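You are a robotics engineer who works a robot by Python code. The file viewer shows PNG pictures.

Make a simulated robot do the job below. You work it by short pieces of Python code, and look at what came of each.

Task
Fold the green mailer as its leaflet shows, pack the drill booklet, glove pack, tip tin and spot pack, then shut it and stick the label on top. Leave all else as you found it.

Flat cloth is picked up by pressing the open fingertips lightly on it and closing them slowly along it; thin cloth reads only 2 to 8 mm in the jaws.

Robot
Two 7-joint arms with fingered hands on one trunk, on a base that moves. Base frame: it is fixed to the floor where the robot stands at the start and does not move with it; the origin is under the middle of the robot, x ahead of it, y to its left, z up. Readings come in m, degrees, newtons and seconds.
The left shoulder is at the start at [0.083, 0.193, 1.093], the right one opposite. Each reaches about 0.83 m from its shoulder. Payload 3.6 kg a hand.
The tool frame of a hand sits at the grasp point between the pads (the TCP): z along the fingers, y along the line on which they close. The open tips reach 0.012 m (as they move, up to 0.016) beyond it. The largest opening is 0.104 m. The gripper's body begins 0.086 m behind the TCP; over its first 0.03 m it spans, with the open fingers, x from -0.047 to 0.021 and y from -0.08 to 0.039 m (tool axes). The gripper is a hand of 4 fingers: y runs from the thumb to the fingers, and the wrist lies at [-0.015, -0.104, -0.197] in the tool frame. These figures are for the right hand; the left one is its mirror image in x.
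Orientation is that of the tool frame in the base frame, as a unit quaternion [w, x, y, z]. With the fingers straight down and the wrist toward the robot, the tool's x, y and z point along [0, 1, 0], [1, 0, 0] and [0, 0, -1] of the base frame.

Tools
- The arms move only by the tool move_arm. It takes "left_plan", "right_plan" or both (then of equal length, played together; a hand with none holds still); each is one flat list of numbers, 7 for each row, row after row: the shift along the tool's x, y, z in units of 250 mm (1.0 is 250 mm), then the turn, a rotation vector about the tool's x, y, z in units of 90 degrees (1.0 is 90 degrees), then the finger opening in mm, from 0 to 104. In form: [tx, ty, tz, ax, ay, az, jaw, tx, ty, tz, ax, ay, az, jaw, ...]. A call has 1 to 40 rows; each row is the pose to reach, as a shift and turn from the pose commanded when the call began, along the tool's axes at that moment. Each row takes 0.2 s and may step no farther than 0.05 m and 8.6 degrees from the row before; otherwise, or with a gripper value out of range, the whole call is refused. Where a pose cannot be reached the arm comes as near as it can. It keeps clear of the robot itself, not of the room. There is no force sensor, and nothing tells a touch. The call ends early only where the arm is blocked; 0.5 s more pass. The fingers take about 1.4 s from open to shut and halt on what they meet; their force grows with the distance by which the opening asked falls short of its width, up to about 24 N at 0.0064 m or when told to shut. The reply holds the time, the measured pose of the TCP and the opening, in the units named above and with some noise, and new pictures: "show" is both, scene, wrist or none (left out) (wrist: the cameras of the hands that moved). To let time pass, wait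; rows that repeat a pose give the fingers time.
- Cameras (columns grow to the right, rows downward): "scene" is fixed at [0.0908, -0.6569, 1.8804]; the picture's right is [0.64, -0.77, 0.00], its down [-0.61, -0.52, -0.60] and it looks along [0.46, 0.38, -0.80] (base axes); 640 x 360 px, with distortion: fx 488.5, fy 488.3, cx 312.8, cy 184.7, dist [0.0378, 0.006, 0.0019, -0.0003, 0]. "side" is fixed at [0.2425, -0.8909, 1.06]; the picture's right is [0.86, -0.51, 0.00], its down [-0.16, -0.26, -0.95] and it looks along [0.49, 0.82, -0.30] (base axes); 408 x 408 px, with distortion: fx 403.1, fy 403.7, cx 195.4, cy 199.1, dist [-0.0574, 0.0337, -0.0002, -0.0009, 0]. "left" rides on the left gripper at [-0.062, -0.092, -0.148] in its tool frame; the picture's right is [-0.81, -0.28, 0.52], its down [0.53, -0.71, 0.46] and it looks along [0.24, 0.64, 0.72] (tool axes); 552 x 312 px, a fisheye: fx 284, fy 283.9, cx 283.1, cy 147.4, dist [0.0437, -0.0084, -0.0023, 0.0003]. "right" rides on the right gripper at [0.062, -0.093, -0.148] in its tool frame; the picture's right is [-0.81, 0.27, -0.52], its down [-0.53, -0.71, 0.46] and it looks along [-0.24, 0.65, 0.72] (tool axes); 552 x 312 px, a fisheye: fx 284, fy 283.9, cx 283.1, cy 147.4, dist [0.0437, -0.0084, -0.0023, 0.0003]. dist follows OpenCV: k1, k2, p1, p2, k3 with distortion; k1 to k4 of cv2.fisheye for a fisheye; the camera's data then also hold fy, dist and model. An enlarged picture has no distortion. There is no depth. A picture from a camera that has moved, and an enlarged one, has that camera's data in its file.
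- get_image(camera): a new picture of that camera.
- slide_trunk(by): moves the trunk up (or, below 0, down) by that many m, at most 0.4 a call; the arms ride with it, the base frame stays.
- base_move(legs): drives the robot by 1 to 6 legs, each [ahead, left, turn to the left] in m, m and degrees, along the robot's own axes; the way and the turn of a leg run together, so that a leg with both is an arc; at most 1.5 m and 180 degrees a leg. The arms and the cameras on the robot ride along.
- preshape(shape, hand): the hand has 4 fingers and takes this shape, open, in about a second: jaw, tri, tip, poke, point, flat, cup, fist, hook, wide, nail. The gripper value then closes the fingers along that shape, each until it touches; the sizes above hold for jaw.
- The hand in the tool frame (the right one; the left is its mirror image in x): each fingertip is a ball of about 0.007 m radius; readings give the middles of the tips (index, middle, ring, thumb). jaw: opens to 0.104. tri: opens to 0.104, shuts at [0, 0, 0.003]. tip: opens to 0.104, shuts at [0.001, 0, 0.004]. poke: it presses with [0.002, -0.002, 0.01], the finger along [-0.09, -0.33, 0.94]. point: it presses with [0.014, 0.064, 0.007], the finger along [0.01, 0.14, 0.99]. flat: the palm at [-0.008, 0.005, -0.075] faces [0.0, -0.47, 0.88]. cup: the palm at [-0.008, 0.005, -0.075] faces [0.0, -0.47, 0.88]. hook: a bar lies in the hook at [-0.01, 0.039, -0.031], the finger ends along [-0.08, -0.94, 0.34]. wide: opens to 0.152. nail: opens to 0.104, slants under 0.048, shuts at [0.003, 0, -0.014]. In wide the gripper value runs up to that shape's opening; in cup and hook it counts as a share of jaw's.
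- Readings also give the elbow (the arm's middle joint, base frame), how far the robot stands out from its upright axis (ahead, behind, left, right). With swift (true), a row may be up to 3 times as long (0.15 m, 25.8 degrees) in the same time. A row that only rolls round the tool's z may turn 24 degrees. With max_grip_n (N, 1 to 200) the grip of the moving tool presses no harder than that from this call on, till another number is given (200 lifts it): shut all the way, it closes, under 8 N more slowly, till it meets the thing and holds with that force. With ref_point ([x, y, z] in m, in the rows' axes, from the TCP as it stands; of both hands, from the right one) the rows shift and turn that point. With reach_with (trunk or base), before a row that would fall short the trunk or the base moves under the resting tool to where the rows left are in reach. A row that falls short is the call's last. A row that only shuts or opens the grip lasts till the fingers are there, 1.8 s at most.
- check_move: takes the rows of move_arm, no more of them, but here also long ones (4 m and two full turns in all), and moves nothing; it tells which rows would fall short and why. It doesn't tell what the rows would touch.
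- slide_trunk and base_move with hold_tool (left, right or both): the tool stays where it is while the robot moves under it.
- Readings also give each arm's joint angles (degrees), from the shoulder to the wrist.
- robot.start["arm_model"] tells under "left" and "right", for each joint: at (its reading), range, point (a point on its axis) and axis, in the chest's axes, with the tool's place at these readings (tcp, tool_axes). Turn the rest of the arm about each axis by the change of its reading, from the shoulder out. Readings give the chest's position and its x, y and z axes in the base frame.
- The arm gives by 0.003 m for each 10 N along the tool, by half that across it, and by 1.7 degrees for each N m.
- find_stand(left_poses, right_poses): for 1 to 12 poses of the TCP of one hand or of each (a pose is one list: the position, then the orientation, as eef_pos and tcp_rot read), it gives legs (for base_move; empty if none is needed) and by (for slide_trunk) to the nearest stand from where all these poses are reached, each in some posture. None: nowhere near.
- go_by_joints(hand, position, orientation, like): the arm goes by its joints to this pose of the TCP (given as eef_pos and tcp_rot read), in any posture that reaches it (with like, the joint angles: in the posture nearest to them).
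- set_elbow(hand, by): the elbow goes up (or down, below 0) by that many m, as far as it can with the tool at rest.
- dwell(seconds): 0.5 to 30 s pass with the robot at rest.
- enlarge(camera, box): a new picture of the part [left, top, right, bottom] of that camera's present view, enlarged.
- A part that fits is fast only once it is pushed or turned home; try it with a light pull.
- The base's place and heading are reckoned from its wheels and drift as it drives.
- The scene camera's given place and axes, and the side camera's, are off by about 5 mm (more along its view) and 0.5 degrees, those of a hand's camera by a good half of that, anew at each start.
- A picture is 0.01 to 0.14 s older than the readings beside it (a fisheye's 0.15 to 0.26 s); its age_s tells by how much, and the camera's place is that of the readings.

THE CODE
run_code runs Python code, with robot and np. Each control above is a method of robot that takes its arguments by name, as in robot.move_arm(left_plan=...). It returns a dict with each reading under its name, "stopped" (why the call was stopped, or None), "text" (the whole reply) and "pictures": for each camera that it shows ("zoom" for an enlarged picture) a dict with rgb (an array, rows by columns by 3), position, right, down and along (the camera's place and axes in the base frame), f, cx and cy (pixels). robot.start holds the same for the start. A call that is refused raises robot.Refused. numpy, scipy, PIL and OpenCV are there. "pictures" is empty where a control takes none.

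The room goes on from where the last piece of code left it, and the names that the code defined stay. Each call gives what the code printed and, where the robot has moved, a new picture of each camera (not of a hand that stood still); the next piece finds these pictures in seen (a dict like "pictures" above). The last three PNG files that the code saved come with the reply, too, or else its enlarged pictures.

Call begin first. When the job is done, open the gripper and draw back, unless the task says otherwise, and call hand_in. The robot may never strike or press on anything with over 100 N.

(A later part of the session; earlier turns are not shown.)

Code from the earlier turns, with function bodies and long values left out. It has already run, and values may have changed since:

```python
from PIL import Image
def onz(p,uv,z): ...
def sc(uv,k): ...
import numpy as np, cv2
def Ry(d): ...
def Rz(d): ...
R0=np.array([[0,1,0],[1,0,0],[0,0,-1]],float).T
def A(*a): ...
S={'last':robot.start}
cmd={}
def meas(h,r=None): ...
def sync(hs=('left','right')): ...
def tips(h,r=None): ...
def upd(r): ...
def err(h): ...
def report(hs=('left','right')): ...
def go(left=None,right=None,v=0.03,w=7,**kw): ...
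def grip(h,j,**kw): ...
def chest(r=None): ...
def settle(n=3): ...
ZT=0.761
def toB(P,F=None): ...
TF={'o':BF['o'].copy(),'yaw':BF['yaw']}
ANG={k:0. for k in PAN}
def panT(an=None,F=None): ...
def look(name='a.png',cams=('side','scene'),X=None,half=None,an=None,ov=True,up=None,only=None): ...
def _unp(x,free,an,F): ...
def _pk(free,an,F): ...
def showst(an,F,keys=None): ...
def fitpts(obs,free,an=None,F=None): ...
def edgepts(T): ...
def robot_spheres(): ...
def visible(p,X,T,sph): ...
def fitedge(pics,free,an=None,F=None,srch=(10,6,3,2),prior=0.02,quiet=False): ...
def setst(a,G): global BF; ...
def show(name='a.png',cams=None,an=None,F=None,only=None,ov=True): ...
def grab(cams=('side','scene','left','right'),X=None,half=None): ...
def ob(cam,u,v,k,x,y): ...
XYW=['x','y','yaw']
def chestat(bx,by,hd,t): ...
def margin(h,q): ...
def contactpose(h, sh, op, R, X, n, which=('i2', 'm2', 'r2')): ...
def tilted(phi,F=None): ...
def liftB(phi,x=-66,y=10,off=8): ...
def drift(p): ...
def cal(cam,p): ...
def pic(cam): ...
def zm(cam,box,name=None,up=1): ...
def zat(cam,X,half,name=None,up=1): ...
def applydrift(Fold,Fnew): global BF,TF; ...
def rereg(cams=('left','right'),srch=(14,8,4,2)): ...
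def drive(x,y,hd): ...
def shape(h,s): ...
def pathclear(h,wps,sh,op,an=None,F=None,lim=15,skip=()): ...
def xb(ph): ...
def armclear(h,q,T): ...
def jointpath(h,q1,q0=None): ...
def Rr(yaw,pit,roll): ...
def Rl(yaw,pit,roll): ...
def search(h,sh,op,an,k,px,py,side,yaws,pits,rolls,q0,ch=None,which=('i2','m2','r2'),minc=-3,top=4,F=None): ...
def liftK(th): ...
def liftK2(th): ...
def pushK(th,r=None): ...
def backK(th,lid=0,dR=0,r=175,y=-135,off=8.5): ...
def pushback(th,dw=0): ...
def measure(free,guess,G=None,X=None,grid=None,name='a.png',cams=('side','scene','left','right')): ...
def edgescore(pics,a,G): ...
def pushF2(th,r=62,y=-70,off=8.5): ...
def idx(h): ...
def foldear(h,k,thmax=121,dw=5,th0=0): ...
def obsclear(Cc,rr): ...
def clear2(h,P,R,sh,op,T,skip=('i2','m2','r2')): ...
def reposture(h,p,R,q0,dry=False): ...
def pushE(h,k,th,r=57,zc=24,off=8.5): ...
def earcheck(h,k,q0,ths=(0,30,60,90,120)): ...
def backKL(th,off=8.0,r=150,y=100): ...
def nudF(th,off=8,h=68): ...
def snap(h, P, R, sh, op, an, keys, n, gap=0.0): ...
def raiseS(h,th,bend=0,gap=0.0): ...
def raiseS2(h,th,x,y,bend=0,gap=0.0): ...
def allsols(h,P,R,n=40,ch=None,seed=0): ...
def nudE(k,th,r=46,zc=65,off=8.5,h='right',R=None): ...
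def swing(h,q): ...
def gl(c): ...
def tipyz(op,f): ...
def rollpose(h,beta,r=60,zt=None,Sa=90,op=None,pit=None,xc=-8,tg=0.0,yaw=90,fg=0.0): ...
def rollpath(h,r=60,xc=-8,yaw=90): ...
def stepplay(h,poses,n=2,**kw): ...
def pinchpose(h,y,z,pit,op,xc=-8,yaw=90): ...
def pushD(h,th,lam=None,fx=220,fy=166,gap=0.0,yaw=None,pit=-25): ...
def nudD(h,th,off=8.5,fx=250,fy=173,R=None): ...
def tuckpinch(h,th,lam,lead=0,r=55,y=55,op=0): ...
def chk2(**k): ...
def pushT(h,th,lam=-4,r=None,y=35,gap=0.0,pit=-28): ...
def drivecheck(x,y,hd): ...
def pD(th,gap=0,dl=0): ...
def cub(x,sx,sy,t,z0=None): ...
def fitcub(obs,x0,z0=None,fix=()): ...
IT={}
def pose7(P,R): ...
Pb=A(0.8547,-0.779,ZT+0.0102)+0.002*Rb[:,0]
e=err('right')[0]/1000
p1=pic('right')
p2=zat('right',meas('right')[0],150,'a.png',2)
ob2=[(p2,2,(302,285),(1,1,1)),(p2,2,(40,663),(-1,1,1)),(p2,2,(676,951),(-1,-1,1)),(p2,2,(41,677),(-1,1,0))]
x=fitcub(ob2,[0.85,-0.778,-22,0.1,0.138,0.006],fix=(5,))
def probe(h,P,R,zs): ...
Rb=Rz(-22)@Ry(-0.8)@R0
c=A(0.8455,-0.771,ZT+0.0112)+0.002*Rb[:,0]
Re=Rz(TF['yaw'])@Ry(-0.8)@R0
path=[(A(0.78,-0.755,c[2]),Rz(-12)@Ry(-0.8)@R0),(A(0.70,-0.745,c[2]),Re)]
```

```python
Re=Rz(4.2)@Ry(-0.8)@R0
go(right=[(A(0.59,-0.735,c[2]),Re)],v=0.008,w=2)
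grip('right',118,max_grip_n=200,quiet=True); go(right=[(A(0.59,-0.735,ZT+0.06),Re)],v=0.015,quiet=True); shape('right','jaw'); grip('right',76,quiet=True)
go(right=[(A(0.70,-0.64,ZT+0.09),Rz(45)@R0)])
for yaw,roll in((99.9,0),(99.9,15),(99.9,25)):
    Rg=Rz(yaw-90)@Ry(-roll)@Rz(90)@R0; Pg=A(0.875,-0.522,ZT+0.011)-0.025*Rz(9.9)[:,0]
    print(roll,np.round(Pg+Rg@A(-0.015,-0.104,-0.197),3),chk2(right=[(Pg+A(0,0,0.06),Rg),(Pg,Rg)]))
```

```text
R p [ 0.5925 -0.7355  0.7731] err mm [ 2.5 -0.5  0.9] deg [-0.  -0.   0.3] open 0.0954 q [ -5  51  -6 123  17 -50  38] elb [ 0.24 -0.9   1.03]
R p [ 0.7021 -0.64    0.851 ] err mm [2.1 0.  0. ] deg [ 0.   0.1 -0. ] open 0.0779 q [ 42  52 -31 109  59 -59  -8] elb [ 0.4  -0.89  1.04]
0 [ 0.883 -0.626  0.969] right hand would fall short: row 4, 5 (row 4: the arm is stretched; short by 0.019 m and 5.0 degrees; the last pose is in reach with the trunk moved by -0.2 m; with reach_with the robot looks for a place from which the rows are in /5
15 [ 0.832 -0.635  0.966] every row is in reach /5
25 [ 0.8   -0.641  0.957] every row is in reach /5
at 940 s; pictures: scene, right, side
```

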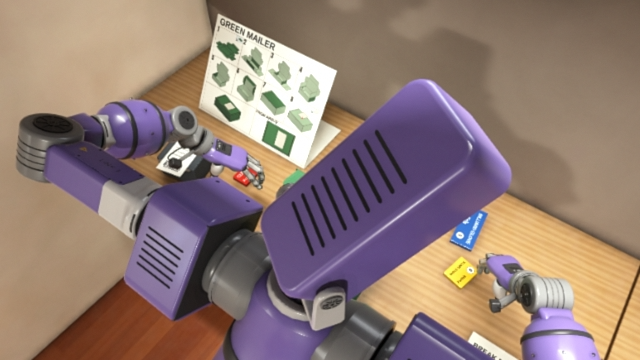

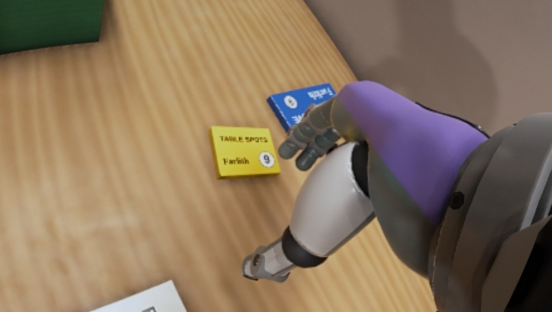

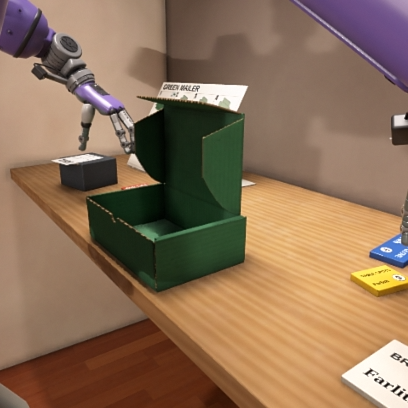

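```python
def Rroll(yaw,roll): return Rz(yaw-90)@Ry(-roll)@Rz(90)@R0
Pg=A(0.875,-0.522,ZT+0.011)-0.025*Rz(9.9)[:,0]
for roll in (6,8,10,12): print(roll,chk2(right=[(Pg+A(0,0,0.06),Rroll(99.9,roll)),(Pg,Rroll(99.9,roll))])[:60])
Rg=Rroll(99.9,11)
go(right=[(Pg+A(0.0,-0.015,0.06),Rg)])
p1=zat('right',A(0.875,-0.522,ZT),130,'a.png',2)
```

```text
6 right hand would fall short: row 4, 5 (row 4: the arm is str
8 right hand would fall short: row 5 (row 5: the arm is stretc
10 right hand would fall short: row 5 (row 5: the arm is stretc
12 right hand would fall short: row 5 (row 5: the arm is stretc
R p [ 0.8485 -0.5399  0.8318] err mm [-1.9  1.4 -0.2] deg [0.3 0.2 0.2] open 0.0779 q [ 81  16 -44  37  82 -74 -96] elb [ 0.56 -0.7   1.08]
at 942 s; pictures: scene, right, side, a.png
```

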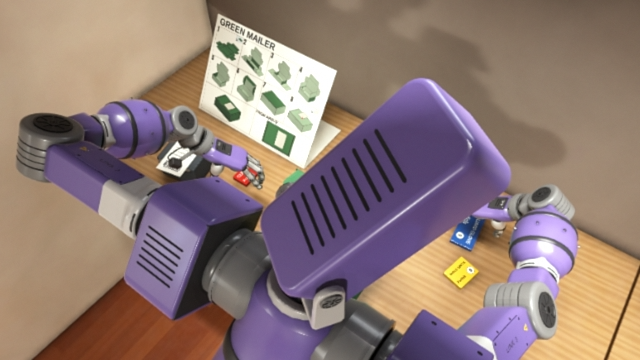

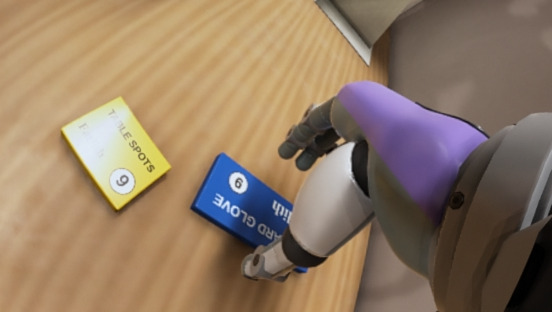

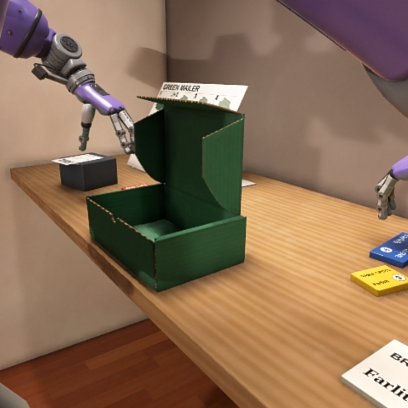

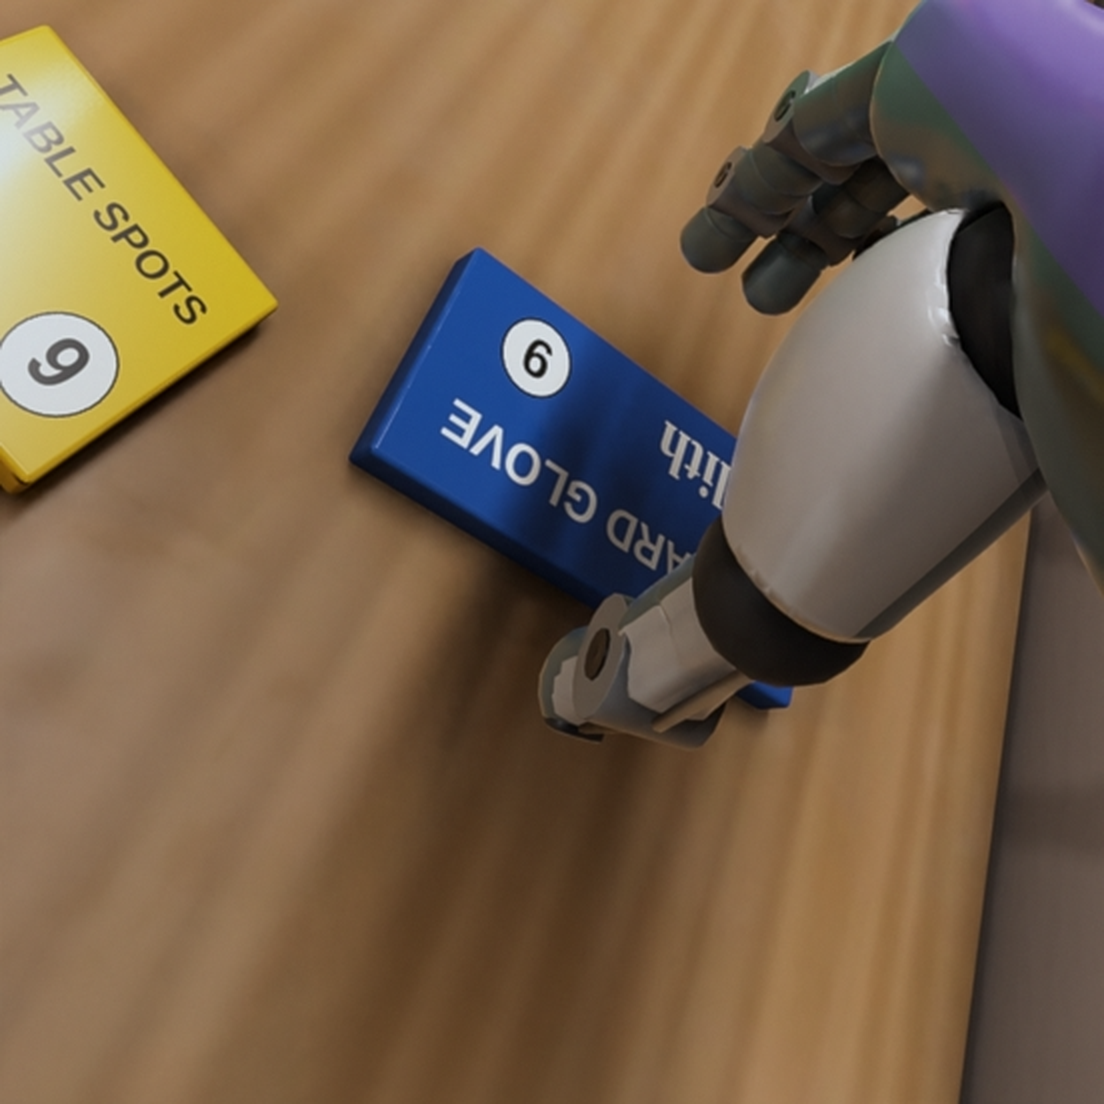

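```python
x=fitcub([(p1,2,(480,246),(-1,1,1)),(p1,2,(370,448),(-1,-1,1)),(p1,2,(348,459),(-1,-1,0)),(p1,2,(790,706),(1,-1,1)),(p1,2,(761,711),(1,-1,0))],[0.875,-0.522,10,0.128,0.056,0.011]); IT['glove']=x
r=upd(robot.slide_trunk(by=-0.08,hold_tool='both')); print(r['stopped']); sync(); report()
Rg=Rroll(90+x[2],10); Pg=A(x[0],x[1],ZT+0.0115)-0.022*Rz(x[2])[:,0]
print(chk2(right=[(Pg+A(0,0,0.03),Rg),(Pg,Rg)]))
go(right=[(Pg+A(0,0,0.03),Rg),(Pg+A(0,0,0.012),Rg)],v=0.01,quiet=True); go(right=[(Pg,Rg)],v=0.004)
loc=lambda x:np.round((tips('right')-A(x[0],x[1],ZT))@Rz(x[2])*1000,1).tolist()
print(loc(x))
```

```text
[ 0.8791 -0.5143] yaw 11.2 [130.4  57.1  10.7] res mm [0.1 0.2 0.1 0.5 0.4]
None
L p [ 0.5138 -0.0294  0.8999] err mm [0. 0. 0.] deg [0. 0. 0.] open 0.099 q [ 80 113 -71 114 136 -49 -74] elb [0.19 0.02 1.21]
R p [ 0.8489 -0.5425  0.8332] err mm [0. 0. 0.] deg [0. 0. 0.] open 0.0779 q [ 88  25 -43  61  82 -81 -79] elb [ 0.58 -0.75  1.  ]
every row is in reach /2
R p [ 0.8583 -0.518   0.7722] err mm [ 0.7  0.5 -0.3] deg [-0.  -0.  -0.1] open 0.0779 q [ 88  17 -44  46  80 -76 -89] elb [ 0.58 -0.71  0.99]
[[-26.7, 45.4, 6.0], [-9.7, 45.9, 8.9], [5.0, 46.3, 16.3], [-19.4, -45.6, 8.3]]
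at 947 s; pictures: scene, right, side
```

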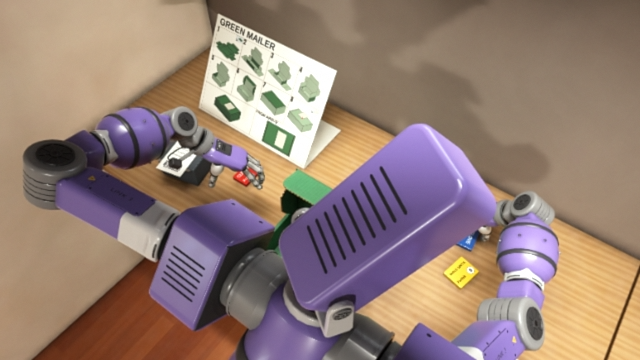

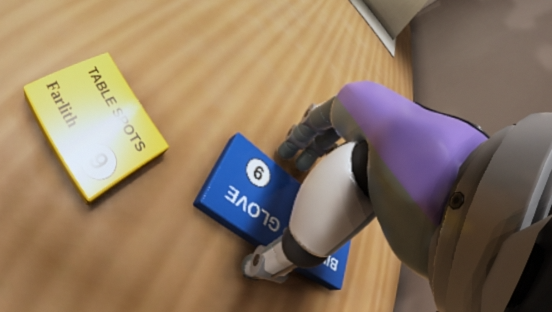

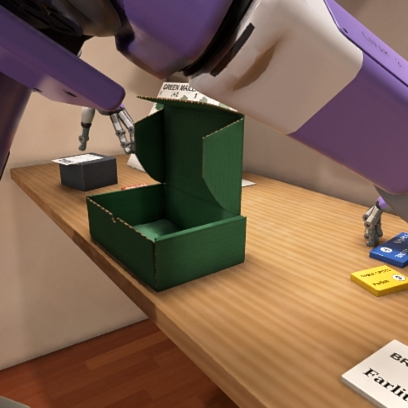

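```python
Rg=Rroll(90+x[2],4); Pg=A(x[0],x[1],ZT+0.0108)-0.022*Rz(x[2])[:,0]
go(right=[(Pg,Rg)],v=0.003,w=2); print(loc(x))
grip('right',40,max_grip_n=10); settle(1); print(loc(x))
go(right=[(Pg+A(0,0,0.02),Rg)],v=0.005); print(loc(x))
p2=zat('right',meas('right')[0],110,'a.png',2); p3=zm('side',[328,190,408,300],'b.png',1)
```

```text
R p [ 0.8584 -0.5179  0.7718] err mm [0.8 0.6 0. ] deg [ 0.1 -0.1 -0.1] open 0.0795 q [ 94  11 -45  30  81 -80 -93] elb [ 0.6  -0.67  1.02]
[[-26.7, 45.0, 4.9], [-9.9, 46.0, 7.4], [5.6, 46.4, 13.3], [-20.8, -45.2, 7.3]]
R p [ 0.858  -0.5175  0.772 ] err mm [0.4 1.  0.2] deg [ 0.2 -0.2 -0. ] open 0.0542 q [ 94  11 -45  31  81 -80 -93] elb [ 0.6  -0.67  1.02]
[[-27.5, 34.0, 6.8], [-10.1, 33.2, 7.2], [5.4, 32.1, 13.0], [-22.5, -34.7, 6.9]]
R p [ 0.857  -0.5182  0.7901] err mm [-0.6  0.3 -1.7] deg [-0.2 -0.3 -0. ] open 0.0513 q [ 94  13 -44  36  81 -82 -89] elb [ 0.6  -0.68  1.02]
[[-27.5, 32.6, 25.0], [-10.1, 31.8, 25.3], [5.3, 28.7, 31.4], [-22.4, -36.1, 25.6]]
at 950 s; pictures: scene, right, side, a.png, b.png
```

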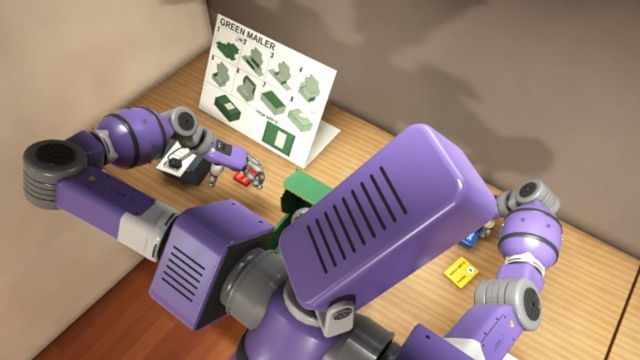

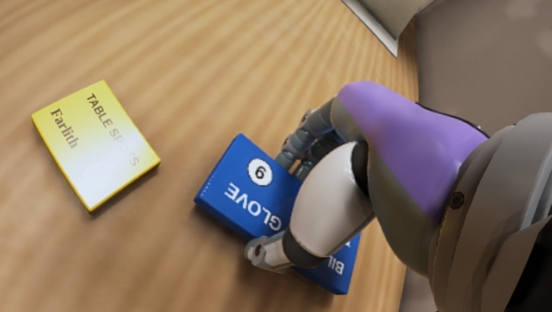

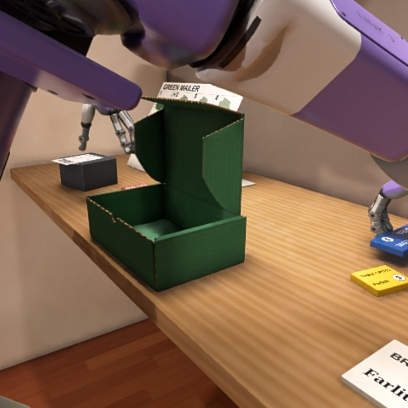

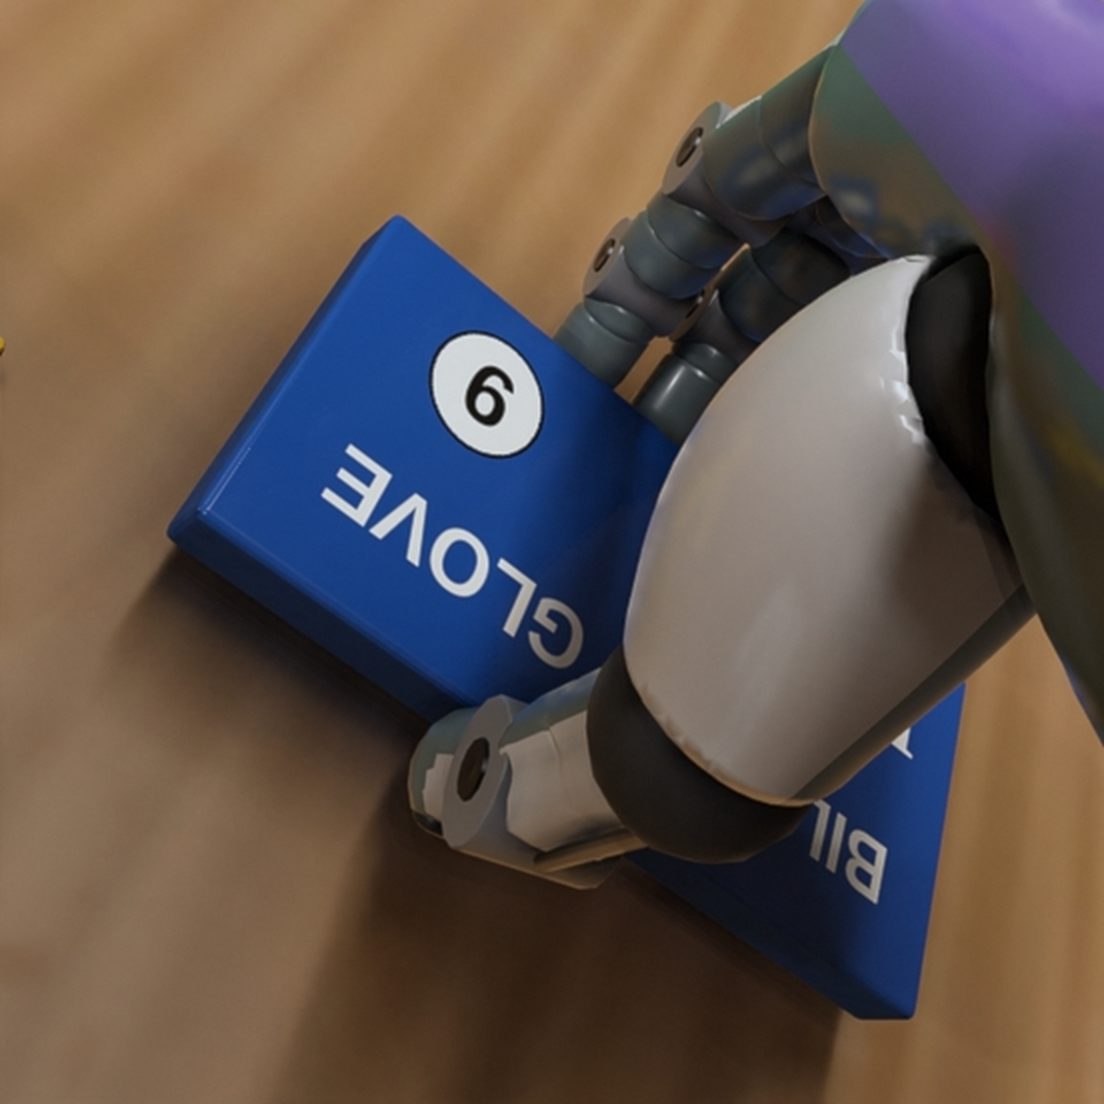

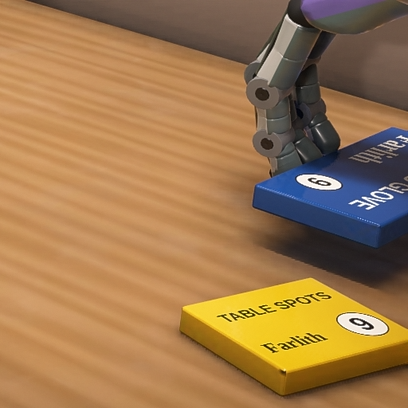

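```python
Rrel=Rz(-(90+x[2]))@Rg
Pn=A(0.645,-0.545,Pg[2]); Rn_=Rz(5)@Rrel
wr=[(Pg+A(-0.01,0,0.035),Rg),(A(0.76,-0.53,ZT+0.046),Rz(60)@Rrel),(Pn+A(0,0,0.035),Rn_)]
pathclear('right',wr,'jaw',56); print(chk2(right=wr+[(Pn,Rn_)]))
go(right=wr,v=0.012,w=4); print(armclear('right',S['last']['right_joint angles'],panT()))
go(right=[(Pn+A(0,0,0.008),Rn_),(Pn,Rn_)],v=0.004); print(np.round((tips('right')[:,2]-ZT)*1000,1))
grip('right',76,max_grip_n=200,quiet=True); go(right=[(Pn+A(0,0,0.07),Rn_)],v=0.015)
```

```text
right min clearance (27.0, 'table', 'i2') at 0 of 19
every row is in reach /9
R p [ 0.6455 -0.5468  0.8055] err mm [ 0.5 -1.8 -1.3] deg [-0.1 -0.2 -0.3] open 0.0508 q [  48   31  -43  135    5 -101   48] elb [ 0.42 -0.79  0.88]
(73, 'table')
R p [ 0.6458 -0.5433  0.7728] err mm [0.8 1.7 1. ] deg [-0.4 -0.5 -0.1] open 0.0508 q [ 45  32 -46 131   2 -95  50] elb [ 0.41 -0.79  0.88]
[ 8.1  8.4 13.9  8.2]
R p [ 0.6448 -0.5445  0.8406] err mm [-0.2  0.5 -1.2] deg [-0.2 -0.3  0. ] open 0.0751 q [  52   29  -41  138    8 -109   47] elb [ 0.44 -0.78  0.88]
at 961 s; pictures: scene, right, side
```

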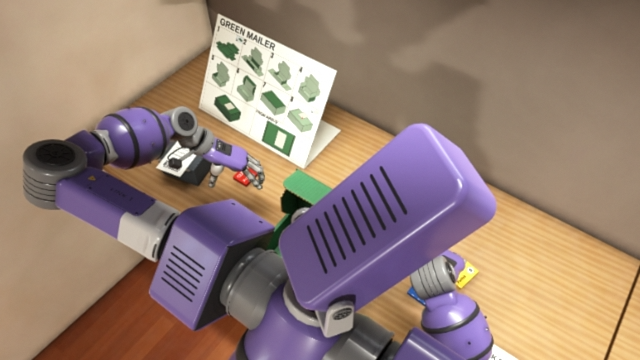

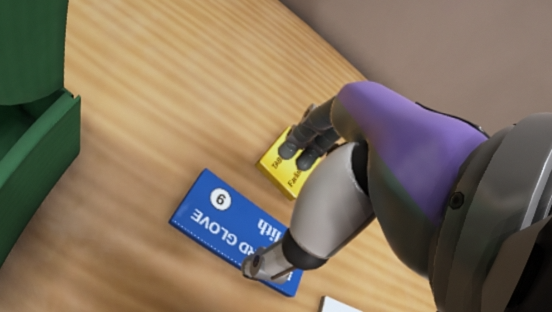

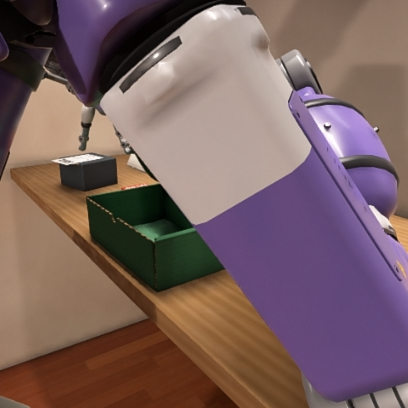

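```python
print(S['last']['chest position'],S['last']['chest axes'],S['last']['robot x, y, heading'],S['last']['trunk travel left (down, up)'])
def chat(bx,by,dz=0):
    c,C=chest(); x0,y0,h0=S['last']['robot x, y, heading']; return (c+A(bx-x0,by-y0,dz),C)
Pp=A(0.44,-0.735,ZT+0.005)
for bx,by,dz in((0.0,-0.5,0),(-0.08,-0.5,0),(-0.08,-0.5,-0.12),(-0.15,-0.5,-0.12),(-0.08,-0.42,0),(0.0,-0.40,0)):
    ch=chat(bx,by,dz); out=[]
    for P,R in ((A(0.59,-0.735,ZT+0.011),Rz(4)@R0),(Pp,Rz(4)@Ry(-75)@R0),(Pp+A(0,0,0.12),Rz(4)@Ry(-50)@R0)):
        qs=allsols('right',P,R,8,ch); qs.sort(key=lambda q:-margin('right',q)); out.append((np.round(qs[0]).astype(int).tolist(),int(margin('right',qs[0]))) if qs else None)
    print(bx,by,dz,out)
```

```text
[0.2784, -0.4623, 1.1472] [[0.8609, 0.0613, -0.505], [-0.071, 0.9975, 0.0], [0.5038, 0.0359, 0.8631]] [0.2181, -0.4603, 4.2] [-0.371, 0.165]
0.0 -0.5 0 [([99, 59, -92, 99, -138, 47, -120], 25), ([3, 1, 14, 95, -12, 46, 20], 23), None]
-0.08 -0.5 0 [([101, 48, -91, 76, -126, 43, -135], 37), ([17, -1, 17, 87, -21, 42, 25], 22), ([-48, 115, 24, 131, -45, -79, 133], 13)]
-0.08 -0.5 -0.12 [([112, 52, -86, 85, -118, 57, -140], 32), ([17, 52, -27, 114, -98, -52, 132], 29), None]
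-0.15 -0.5 -0.12 [([116, 39, -91, 59, -107, 51, -154], 18), ([-63, 136, 26, 103, -51, -105, 151], 3), ([-28, 107, 36, 131, -21, -58, 117], 13)]
-0.08 -0.42 0 [([100, 53, -88, 70, -114, 37, -151], 20), ([20, 4, 27, 81, -28, 48, 38], 26), ([-29, 96, 10, 125, -57, -58, 137], 19)]
0.0 -0.4 0 [([90, 68, -81, 92, -126, 39, -141], 30), ([8, 4, 30, 88, -24, 53, 40], 26), ([5, 3, 42, 132, -107, 39, 133], 12)]
at 961 s; pictures: none, as the robot has not moved
```

```python
r=upd(robot.set_elbow(hand='right',by=0.08)); report(['right'])
if drivecheck(-0.06,-0.46,3.9)>20: drive(-0.06,-0.46,3.9)
wr=[(A(0.45,-0.66,0.86),Rz(4)@R0),(A(0.575,-0.76,0.84),Rz(4)@R0)]
pathclear('right',wr,'jaw',76); go(right=wr); shape('right','wide'); grip('right',120,quiet=True)
p1=zat('right',A(0.59,-0.735,ZT),140,'a.png',2); p2=zat('scene',A(0.59,-0.735,ZT),70,'b.png',1)
```

```text
R p [ 0.6449 -0.5437  0.8405] err mm [-0.1  1.3 -1.3] deg [-0.4 -0.3 -0.1] open 0.0752 q [  72   42  -63  138   21 -103   70] elb [ 0.5  -0.83  0.96]
drive clearance (64.9, 'tuck', 'cam', 'right')
None [-0.0448, -0.4643, 3.5]
right min clearance (68.0, 'table', 'm2') at 20 of 21
R p [ 0.5753 -0.761   0.8396] err mm [ 0.3 -1.  -0.4] deg [0.4 0.3 0.2] open 0.0752 q [ 78  57 -48  91  53 -61  27] elb [ 0.21 -0.9   1.03]
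at 971 s; pictures: scene, right, left, side, a.png, b.png
```

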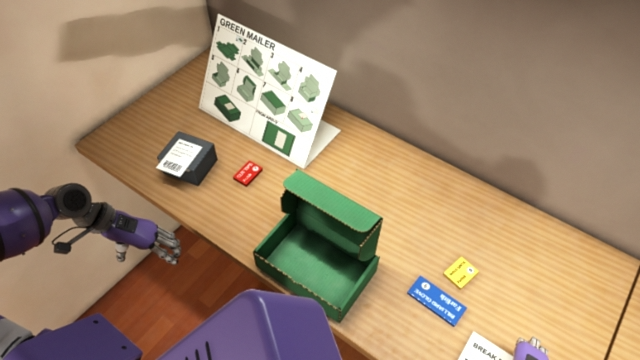

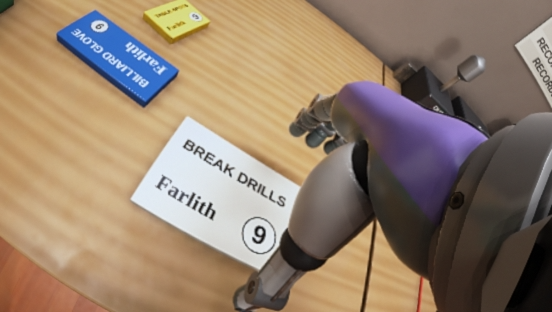

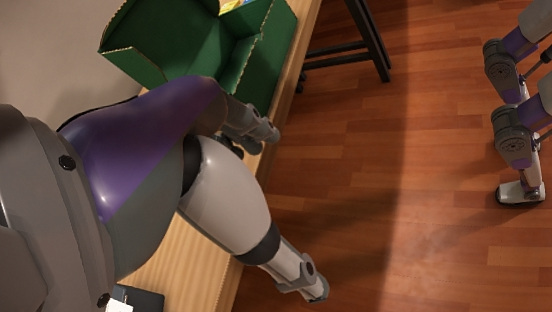

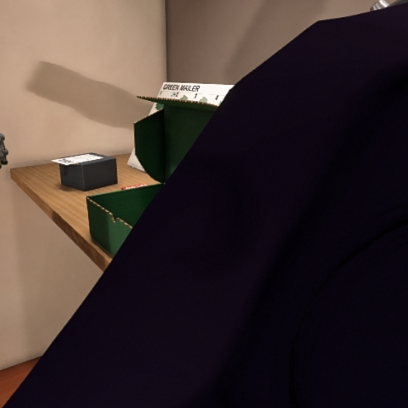

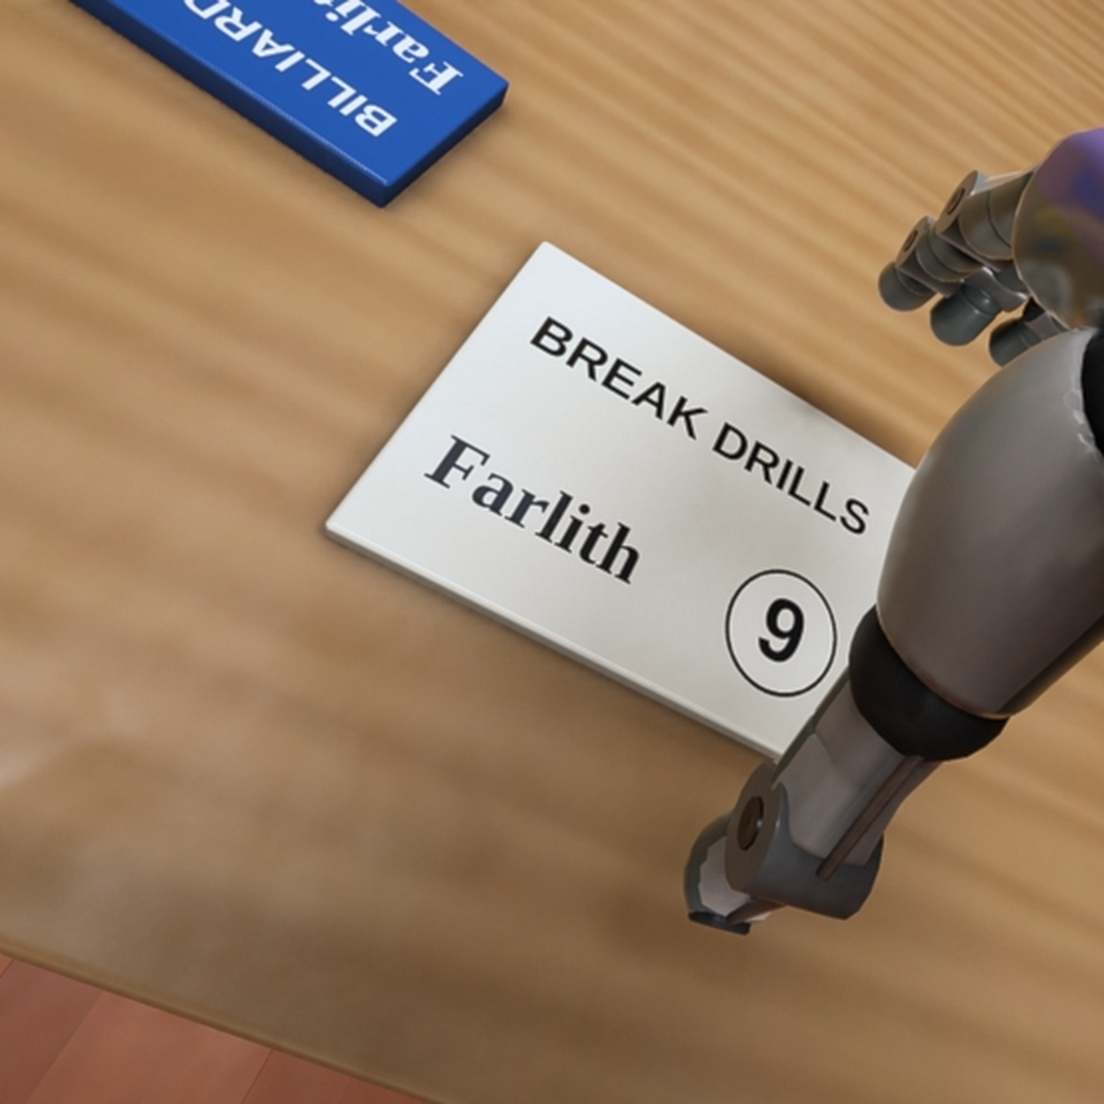

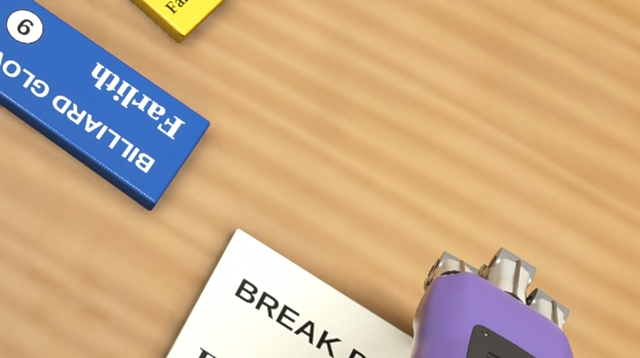

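```python
Q=onz(p1,sc([(544,241),(325,526),(914,467),(775,752)],2),ZT+0.009); E=onz(p1,sc([(0,956),(420,1104)],2),ZT-0.002)
print(np.round(Q,4),np.round(E,4))
ang_=lambda d:np.degrees(np.arctan2(d[1],d[0]))
print('short',np.linalg.norm(Q[0]-Q[1]),ang_(Q[0]-Q[1]),'long',ang_(Q[0]-Q[2])-90,ang_(Q[1]-Q[3])-90,'edge',ang_(E[0]-E[1])-90)
a,Gf=fitedge(grab(('scene',)),XYW+['K','lid','dR','dL','tuck','F'],srch=(4,2),prior=0.1)
a2,Gw=fitedge(grab(('left',)),XYW,a,Gf,srch=(14,8,4,2)); show('b.png',an=a,F=Gw)
print(np.round(toB(E,TF)*1000,1))
```

```text
[[ 0.6396 -0.6698  0.77  ]
 [ 0.5417 -0.6773  0.77  ]
 [ 0.6508 -0.8047  0.77  ]
 [ 0.5504 -0.797   0.77  ]] [[ 0.4584 -0.6831  0.759 ]
 [ 0.4638 -0.7606  0.759 ]]
short 0.09823118267745917 4.364280216503655 long 4.759561966437317 4.150049067063165 edge 3.960414068492753
n [317] med res mm 0.40 weak: []
box in table frame [-67.2   6.1   0. ] yaw 0.5 {} {'F': 89.4, 'K': 92.2, 'lid': -3.9, 'tuck': 78.6, 'eFL': 90.0, 'eKL': 90.0, 'dL': 97.2, 'SL': 89.7, 'PL': 90.1, 'IL': 90.1, 'eFR': 90.0, 'eKR': 90.0, 'dR': 99.3, 'SR': 90.0, 'PR': 90.0, 'IR': 90.0}
n [158] med res mm 0.62 weak: []
box in table frame [-62.5  -1.    0. ] yaw -0.6 {} {'F': 89.4, 'K': 92.2, 'lid': -3.9, 'tuck': 78.6, 'eFL': 90.0, 'eKL': 90.0, 'dL': 97.2, 'SL': 89.7, 'PL': 90.1, 'IL': 90.1, 'eFR': 90.0, 'eKR': 90.0, 'dR': 99.3, 'SR': 90.0, 'PR': 90.0, 'IR': 90.0}
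[[-166.2 -387.6   -2. ]
 [-168.3 -465.2   -2. ]]
at 971 s; pictures: b.png
```

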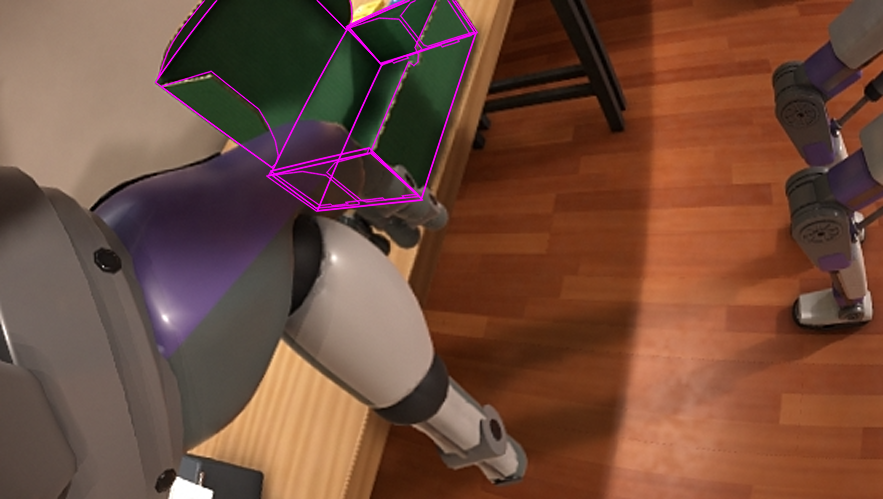

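```python
applydrift(Gf,Gw); setst(a,Gw); ANG.update(K=89.5,lid=0.5); print(TF)
ub=Rz(4.2)[:,0]; vb=Rz(4.2)[:,1]; cb=A(0.5958,-0.7421,ZT); Eb=E[0].copy(); Eb[2]=ZT
Rb=Rz(4.2)@R0; Pb=cb+0.0025*vb+A(0,0,0.0088)
go(right=[(Pb+A(0,0,0.03),Rb),(Pb+A(0,0,0.008),Rb)],v=0.015,quiet=True); go(right=[(Pb,Rb)],v=0.004)
print(np.round((tips('right')-cb)@Rz(4.2)*1000,1).tolist())
go(right=[(Pb-0.108*ub,Rb)],v=0.005); print(np.round((tips('right')-Eb)@Rz(4.2)*1000,1).tolist())
p1=zat('right',cb-0.1*ub,150,'a.png',2)
```

```text
drift step [ 5.3 -6.6  0. ] -1.07
{'o': array([ 0.5918, -0.2891,  0.761 ]), 'yaw': np.float64(4.451403899277898)}
R p [ 0.5944 -0.7421  0.7719] err mm [-1.2 -2.5  2.1] deg [ 0.2  0.  -0.1] open 0.1201 q [ 76  50 -52  80  47 -53  27] elb [ 0.22 -0.87  1.  ]
[[64.2, 6.0, 13.1], [65.5, -10.7, 12.0], [66.6, -27.3, 15.0], [-68.0, 0.5, 14.0]]
R p [ 0.4877 -0.7482  0.7723] err mm [-0.2 -0.7  2.5] deg [ 0.3 -0.2 -0.1] open 0.1189 q [ 62  67 -50 108  40 -52  45] elb [ 0.14 -0.93  1.03]
[[90.1, -61.2, 13.8], [92.1, -78.3, 12.8], [92.4, -94.6, 15.7], [-42.1, -66.6, 14.1]]
at 978 s; pictures: scene, right, side, a.png
```

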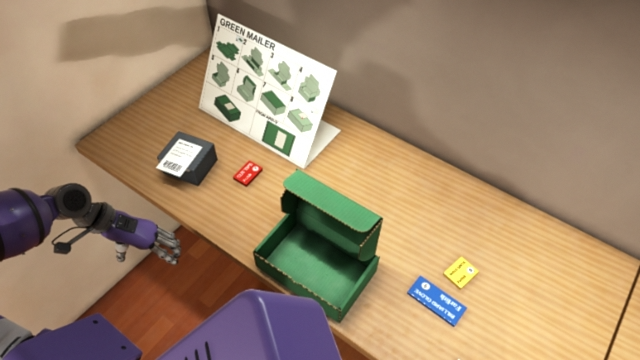

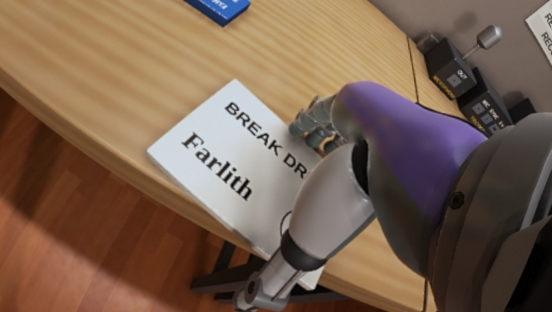

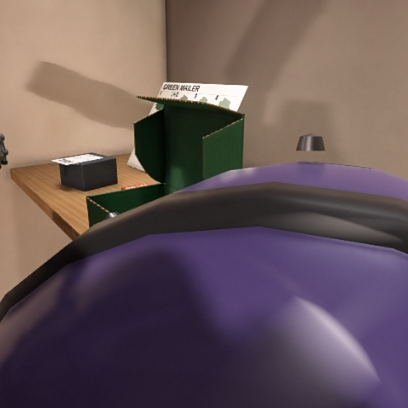

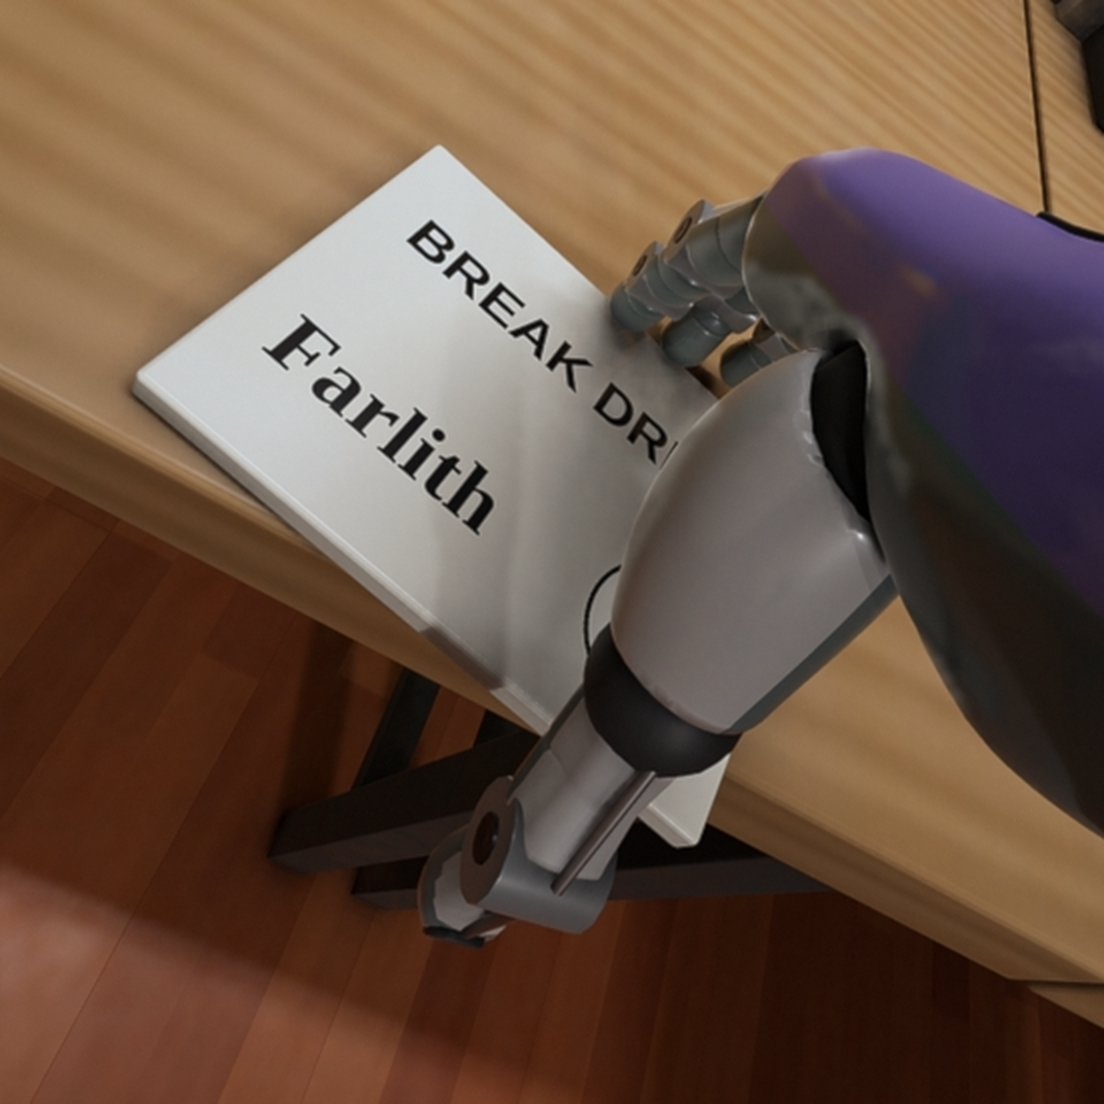

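```python
x=fitcub([(p1,2,(439,144),(1,1,1)),(p1,2,(137,374),(-1,1,1)),(p1,2,(700,838),(-1,-1,1)),(p1,2,(130,391),(-1,1,0))],[0.5,-0.74,-10,0.098,0.138,0.009])
E2=onz(p1,sc([(0,372),(1104,985-35)],2),ZT); print(np.round((E2-Eb)@Rz(4.2)*1000,1))
le=lambda X:np.round((X-Eb)@Rz(4.2)*1000,1)
print('centre',le(cub(x,0,0,0)),'corners',[le(cub(x,a_,b_,0))[:2].tolist() for a_,b_ in((-1,1),(-1,-1),(1,-1),(1,1))]); IT['book']=x
```

```text
[ 0.506  -0.7368] yaw -7.4 [ 99.  139.    7.3] res mm [0.5 0.1 0.3 0.4]
[[   0.4   39.8    0. ]
 [   4.6 -248.2    0. ]]
centre [ 43.6 -57.    0. ] corners [[9.1, 21.0], [-18.9, -115.1], [78.1, -135.0], [106.0, 1.1]]
at 978 s; pictures: none, as the robot has not moved
```

```python
p,R=cmd['right']
Rb=Rz(x[2])@R0; Pb=A(x[0],x[1],ZT+0.0095)+0.002*Rb[:,0]
go(right=[(p+0.005*ub,R),(p+0.005*ub+A(0,0,0.015),R),(Pb+A(0,0,0.015),Rb)],v=0.006,quiet=True); go(right=[(Pb,Rb)],v=0.003)
e=err('right')[0]/1000; go(right=[(Pb-e,Rb)],v=0.002); print(loc(x))
grip('right',91,max_grip_n=5); settle(1); print(loc(x))
R2=Rz(4.2)@R0; c2=Eb+0.028*ub-0.057*vb; P2=c2+0.002*vb+A(0,0,0.0095)-e
go(right=[(P2+0.012*ub,R2),(P2,R2)],v=0.003,w=2); print(np.round((tips('right')-Eb)@Rz(4.2)*1000,1).tolist())
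p1=zat('right',c2,150,'a.png',2)
```

```text
R p [ 0.5062 -0.7372  0.7735] err mm [-0.1 -2.4  3. ] deg [-0.1 -0.2  0.1] open 0.1189 q [ 63  60 -49 106  32 -63  56] elb [ 0.17 -0.91  1.  ]
R p [ 0.5049 -0.7338  0.7693] err mm [-1.5 -1.5  1.8] deg [-0.  -0.2  0.1] open 0.1189 q [ 63  59 -49 106  32 -63  57] elb [ 0.17 -0.91  1.  ]
[[65.2, 8.8, 10.0], [65.3, -7.7, 10.1], [66.5, -24.4, 12.7], [-68.1, 3.0, 11.2]]
R p [ 0.5067 -0.7346  0.7725] err mm [ 0.3 -2.3  5. ] deg [-0.  -0.6  0.1] open 0.1003 q [ 63  59 -49 106  32 -63  57] elb [ 0.17 -0.9   1.  ]
[[50.8, 8.4, 5.7], [53.0, -9.5, 8.2], [49.5, -25.1, 12.5], [-58.5, 2.0, 8.9]]
R p [ 0.4902 -0.7347  0.7724] err mm [-0.2 -1.2  4.9] deg [-0.2 -0.2 -0.1] open 0.0931 q [ 62  64 -50 108  39 -54  46] elb [ 0.15 -0.92  1.02]
[[79.9, -47.6, 8.5], [80.8, -65.2, 7.4], [78.6, -80.2, 11.5], [-31.9, -55.6, 9.3]]
at 987 s; pictures: scene, right, side, a.png
```

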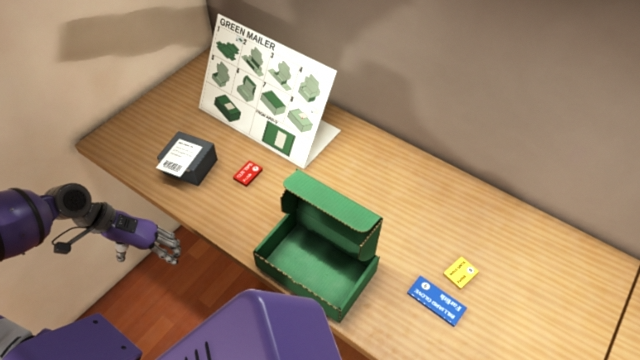

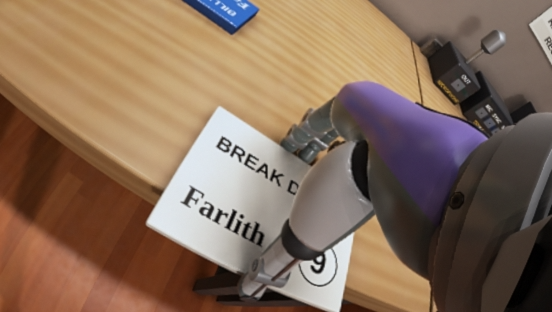

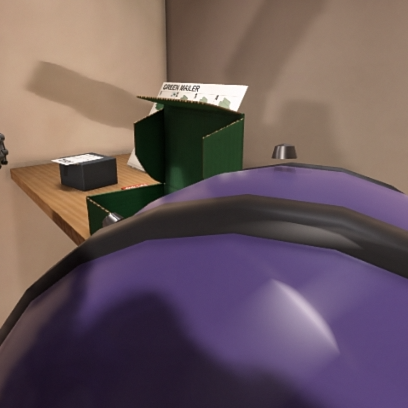

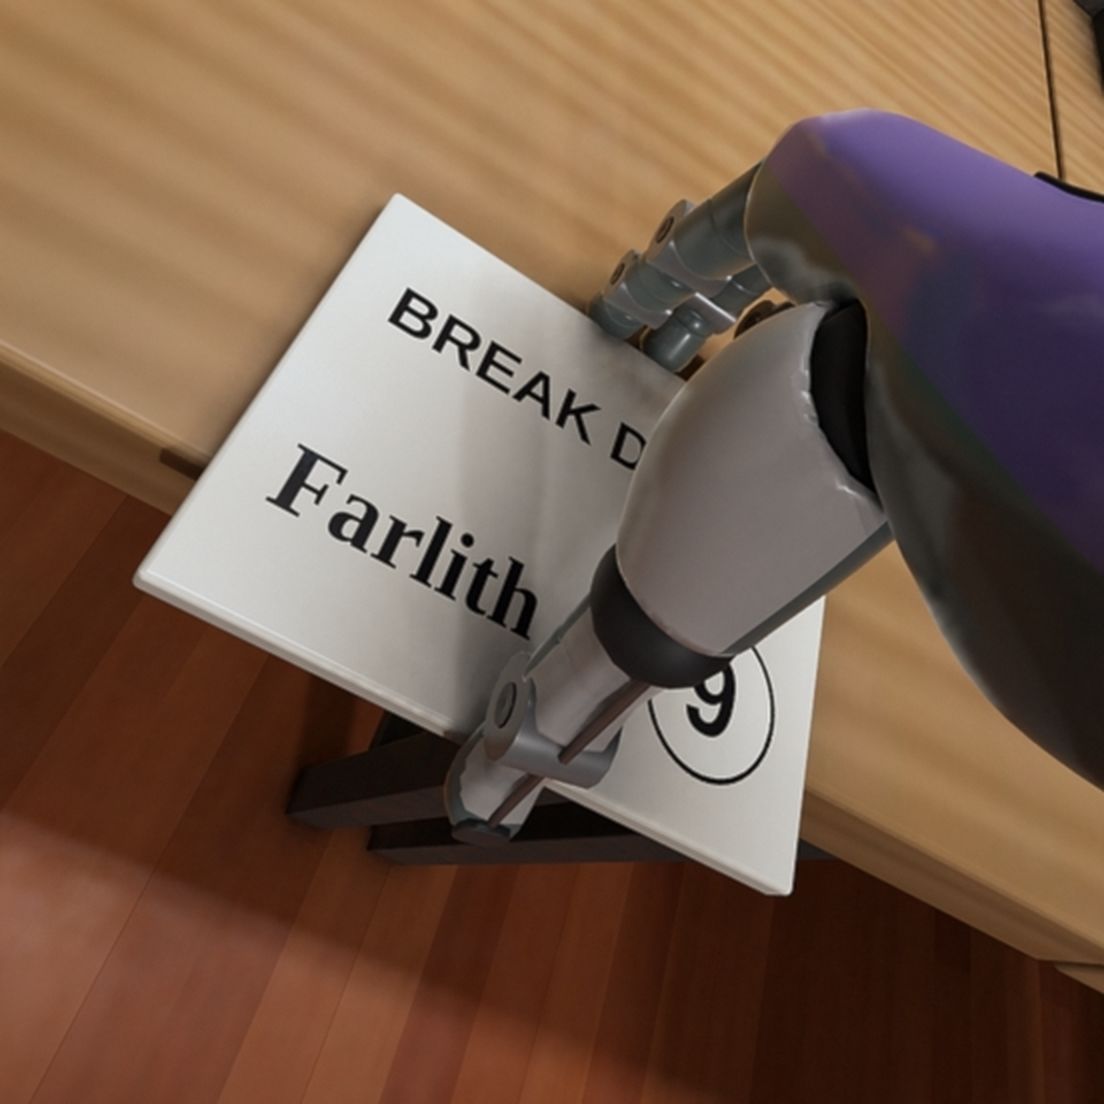

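```python
x=fitcub([(p1,2,(397,192),(1,1,1)),(p1,2,(134,574),(-1,1,1)),(p1,2,(793,890),(-1,-1,1))],[0.49,-0.74,4,0.098,0.138,0.008],fix=(5,))
E2=onz(p1,sc([(0,348),(1104,940)],2),ZT); print(le(E2))
print('centre',le(cub(x,0,0,0)),'corners',[le(cub(x,a_,b_,0))[:2].tolist() for a_,b_ in((-1,1),(-1,-1),(1,-1),(1,1))]); IT['book']=x
```

```text
[ 0.4866 -0.7375] yaw 4.5 [ 99.4 139.6   8. ] res mm [0.7 0.5 0.4]
[[  -0.6   53.7    0. ]
 [  -0.6 -235.4    0. ]]
centre [ 24.2 -56.3   0. ] corners [[-25.8, 13.2], [-25.1, -126.3], [74.2, -125.8], [73.5, 13.7]]
at 987 s; pictures: none, as the robot has not moved
```

```python
p,R=cmd['right']; go(right=[(p-0.0055*ub+A(0,0,0.001),R)],v=0.002)
grip('right',118,max_grip_n=200,quiet=True); p,R=cmd['right']; go(right=[(p+A(0,0,0.05),R)],v=0.01)
p1=zat('right',c2,150,'a.png',2)
shape('right','tri'); grip('right',50,quiet=True); print(np.round(np.array(S['last']['right_fingertips'])*1000,1).tolist())
Rp=Rz(4.2)@Ry(-78)@R0; Pp=Eb-0.018*ub-0.055*vb+A(0,0,0.006)
wr=[(Pp-0.03*ub+A(0,0,0.07),Rz(4.2)@Ry(-25)@R0),(Pp-0.06*ub+A(0,0,0.02),Rz(4.2)@Ry(-55)@R0),(Pp-0.05*ub,Rp),(Pp,Rp)]
print(chk2(right=wr)); pathclear('right',wr,'tri',50)
```

```text
R p [ 0.4852 -0.7343  0.771 ] err mm [ 0.3 -0.4  2.5] deg [-0.2 -0.2 -0.1] open 0.0971 q [ 61  65 -49 109  38 -54  46] elb [ 0.15 -0.92  1.02]
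R p [ 0.4848 -0.7325  0.8207] err mm [-0.1  1.4  2.2] deg [-0.2 -0.  -0.1] open 0.1187 q [ 65  68 -47 114  44 -60  45] elb [ 0.15 -0.93  1.04]
[[9.0, 32.2, 3.9], [-9.0, 31.7, 3.8], [-25.1, -7.5, -56.1], [0.0, -33.6, 3.0]]
every row is in reach /7
right min clearance (16.6, 'table', 't2') at 17 of 18
at 994 s; pictures: scene, right, side, a.png
```

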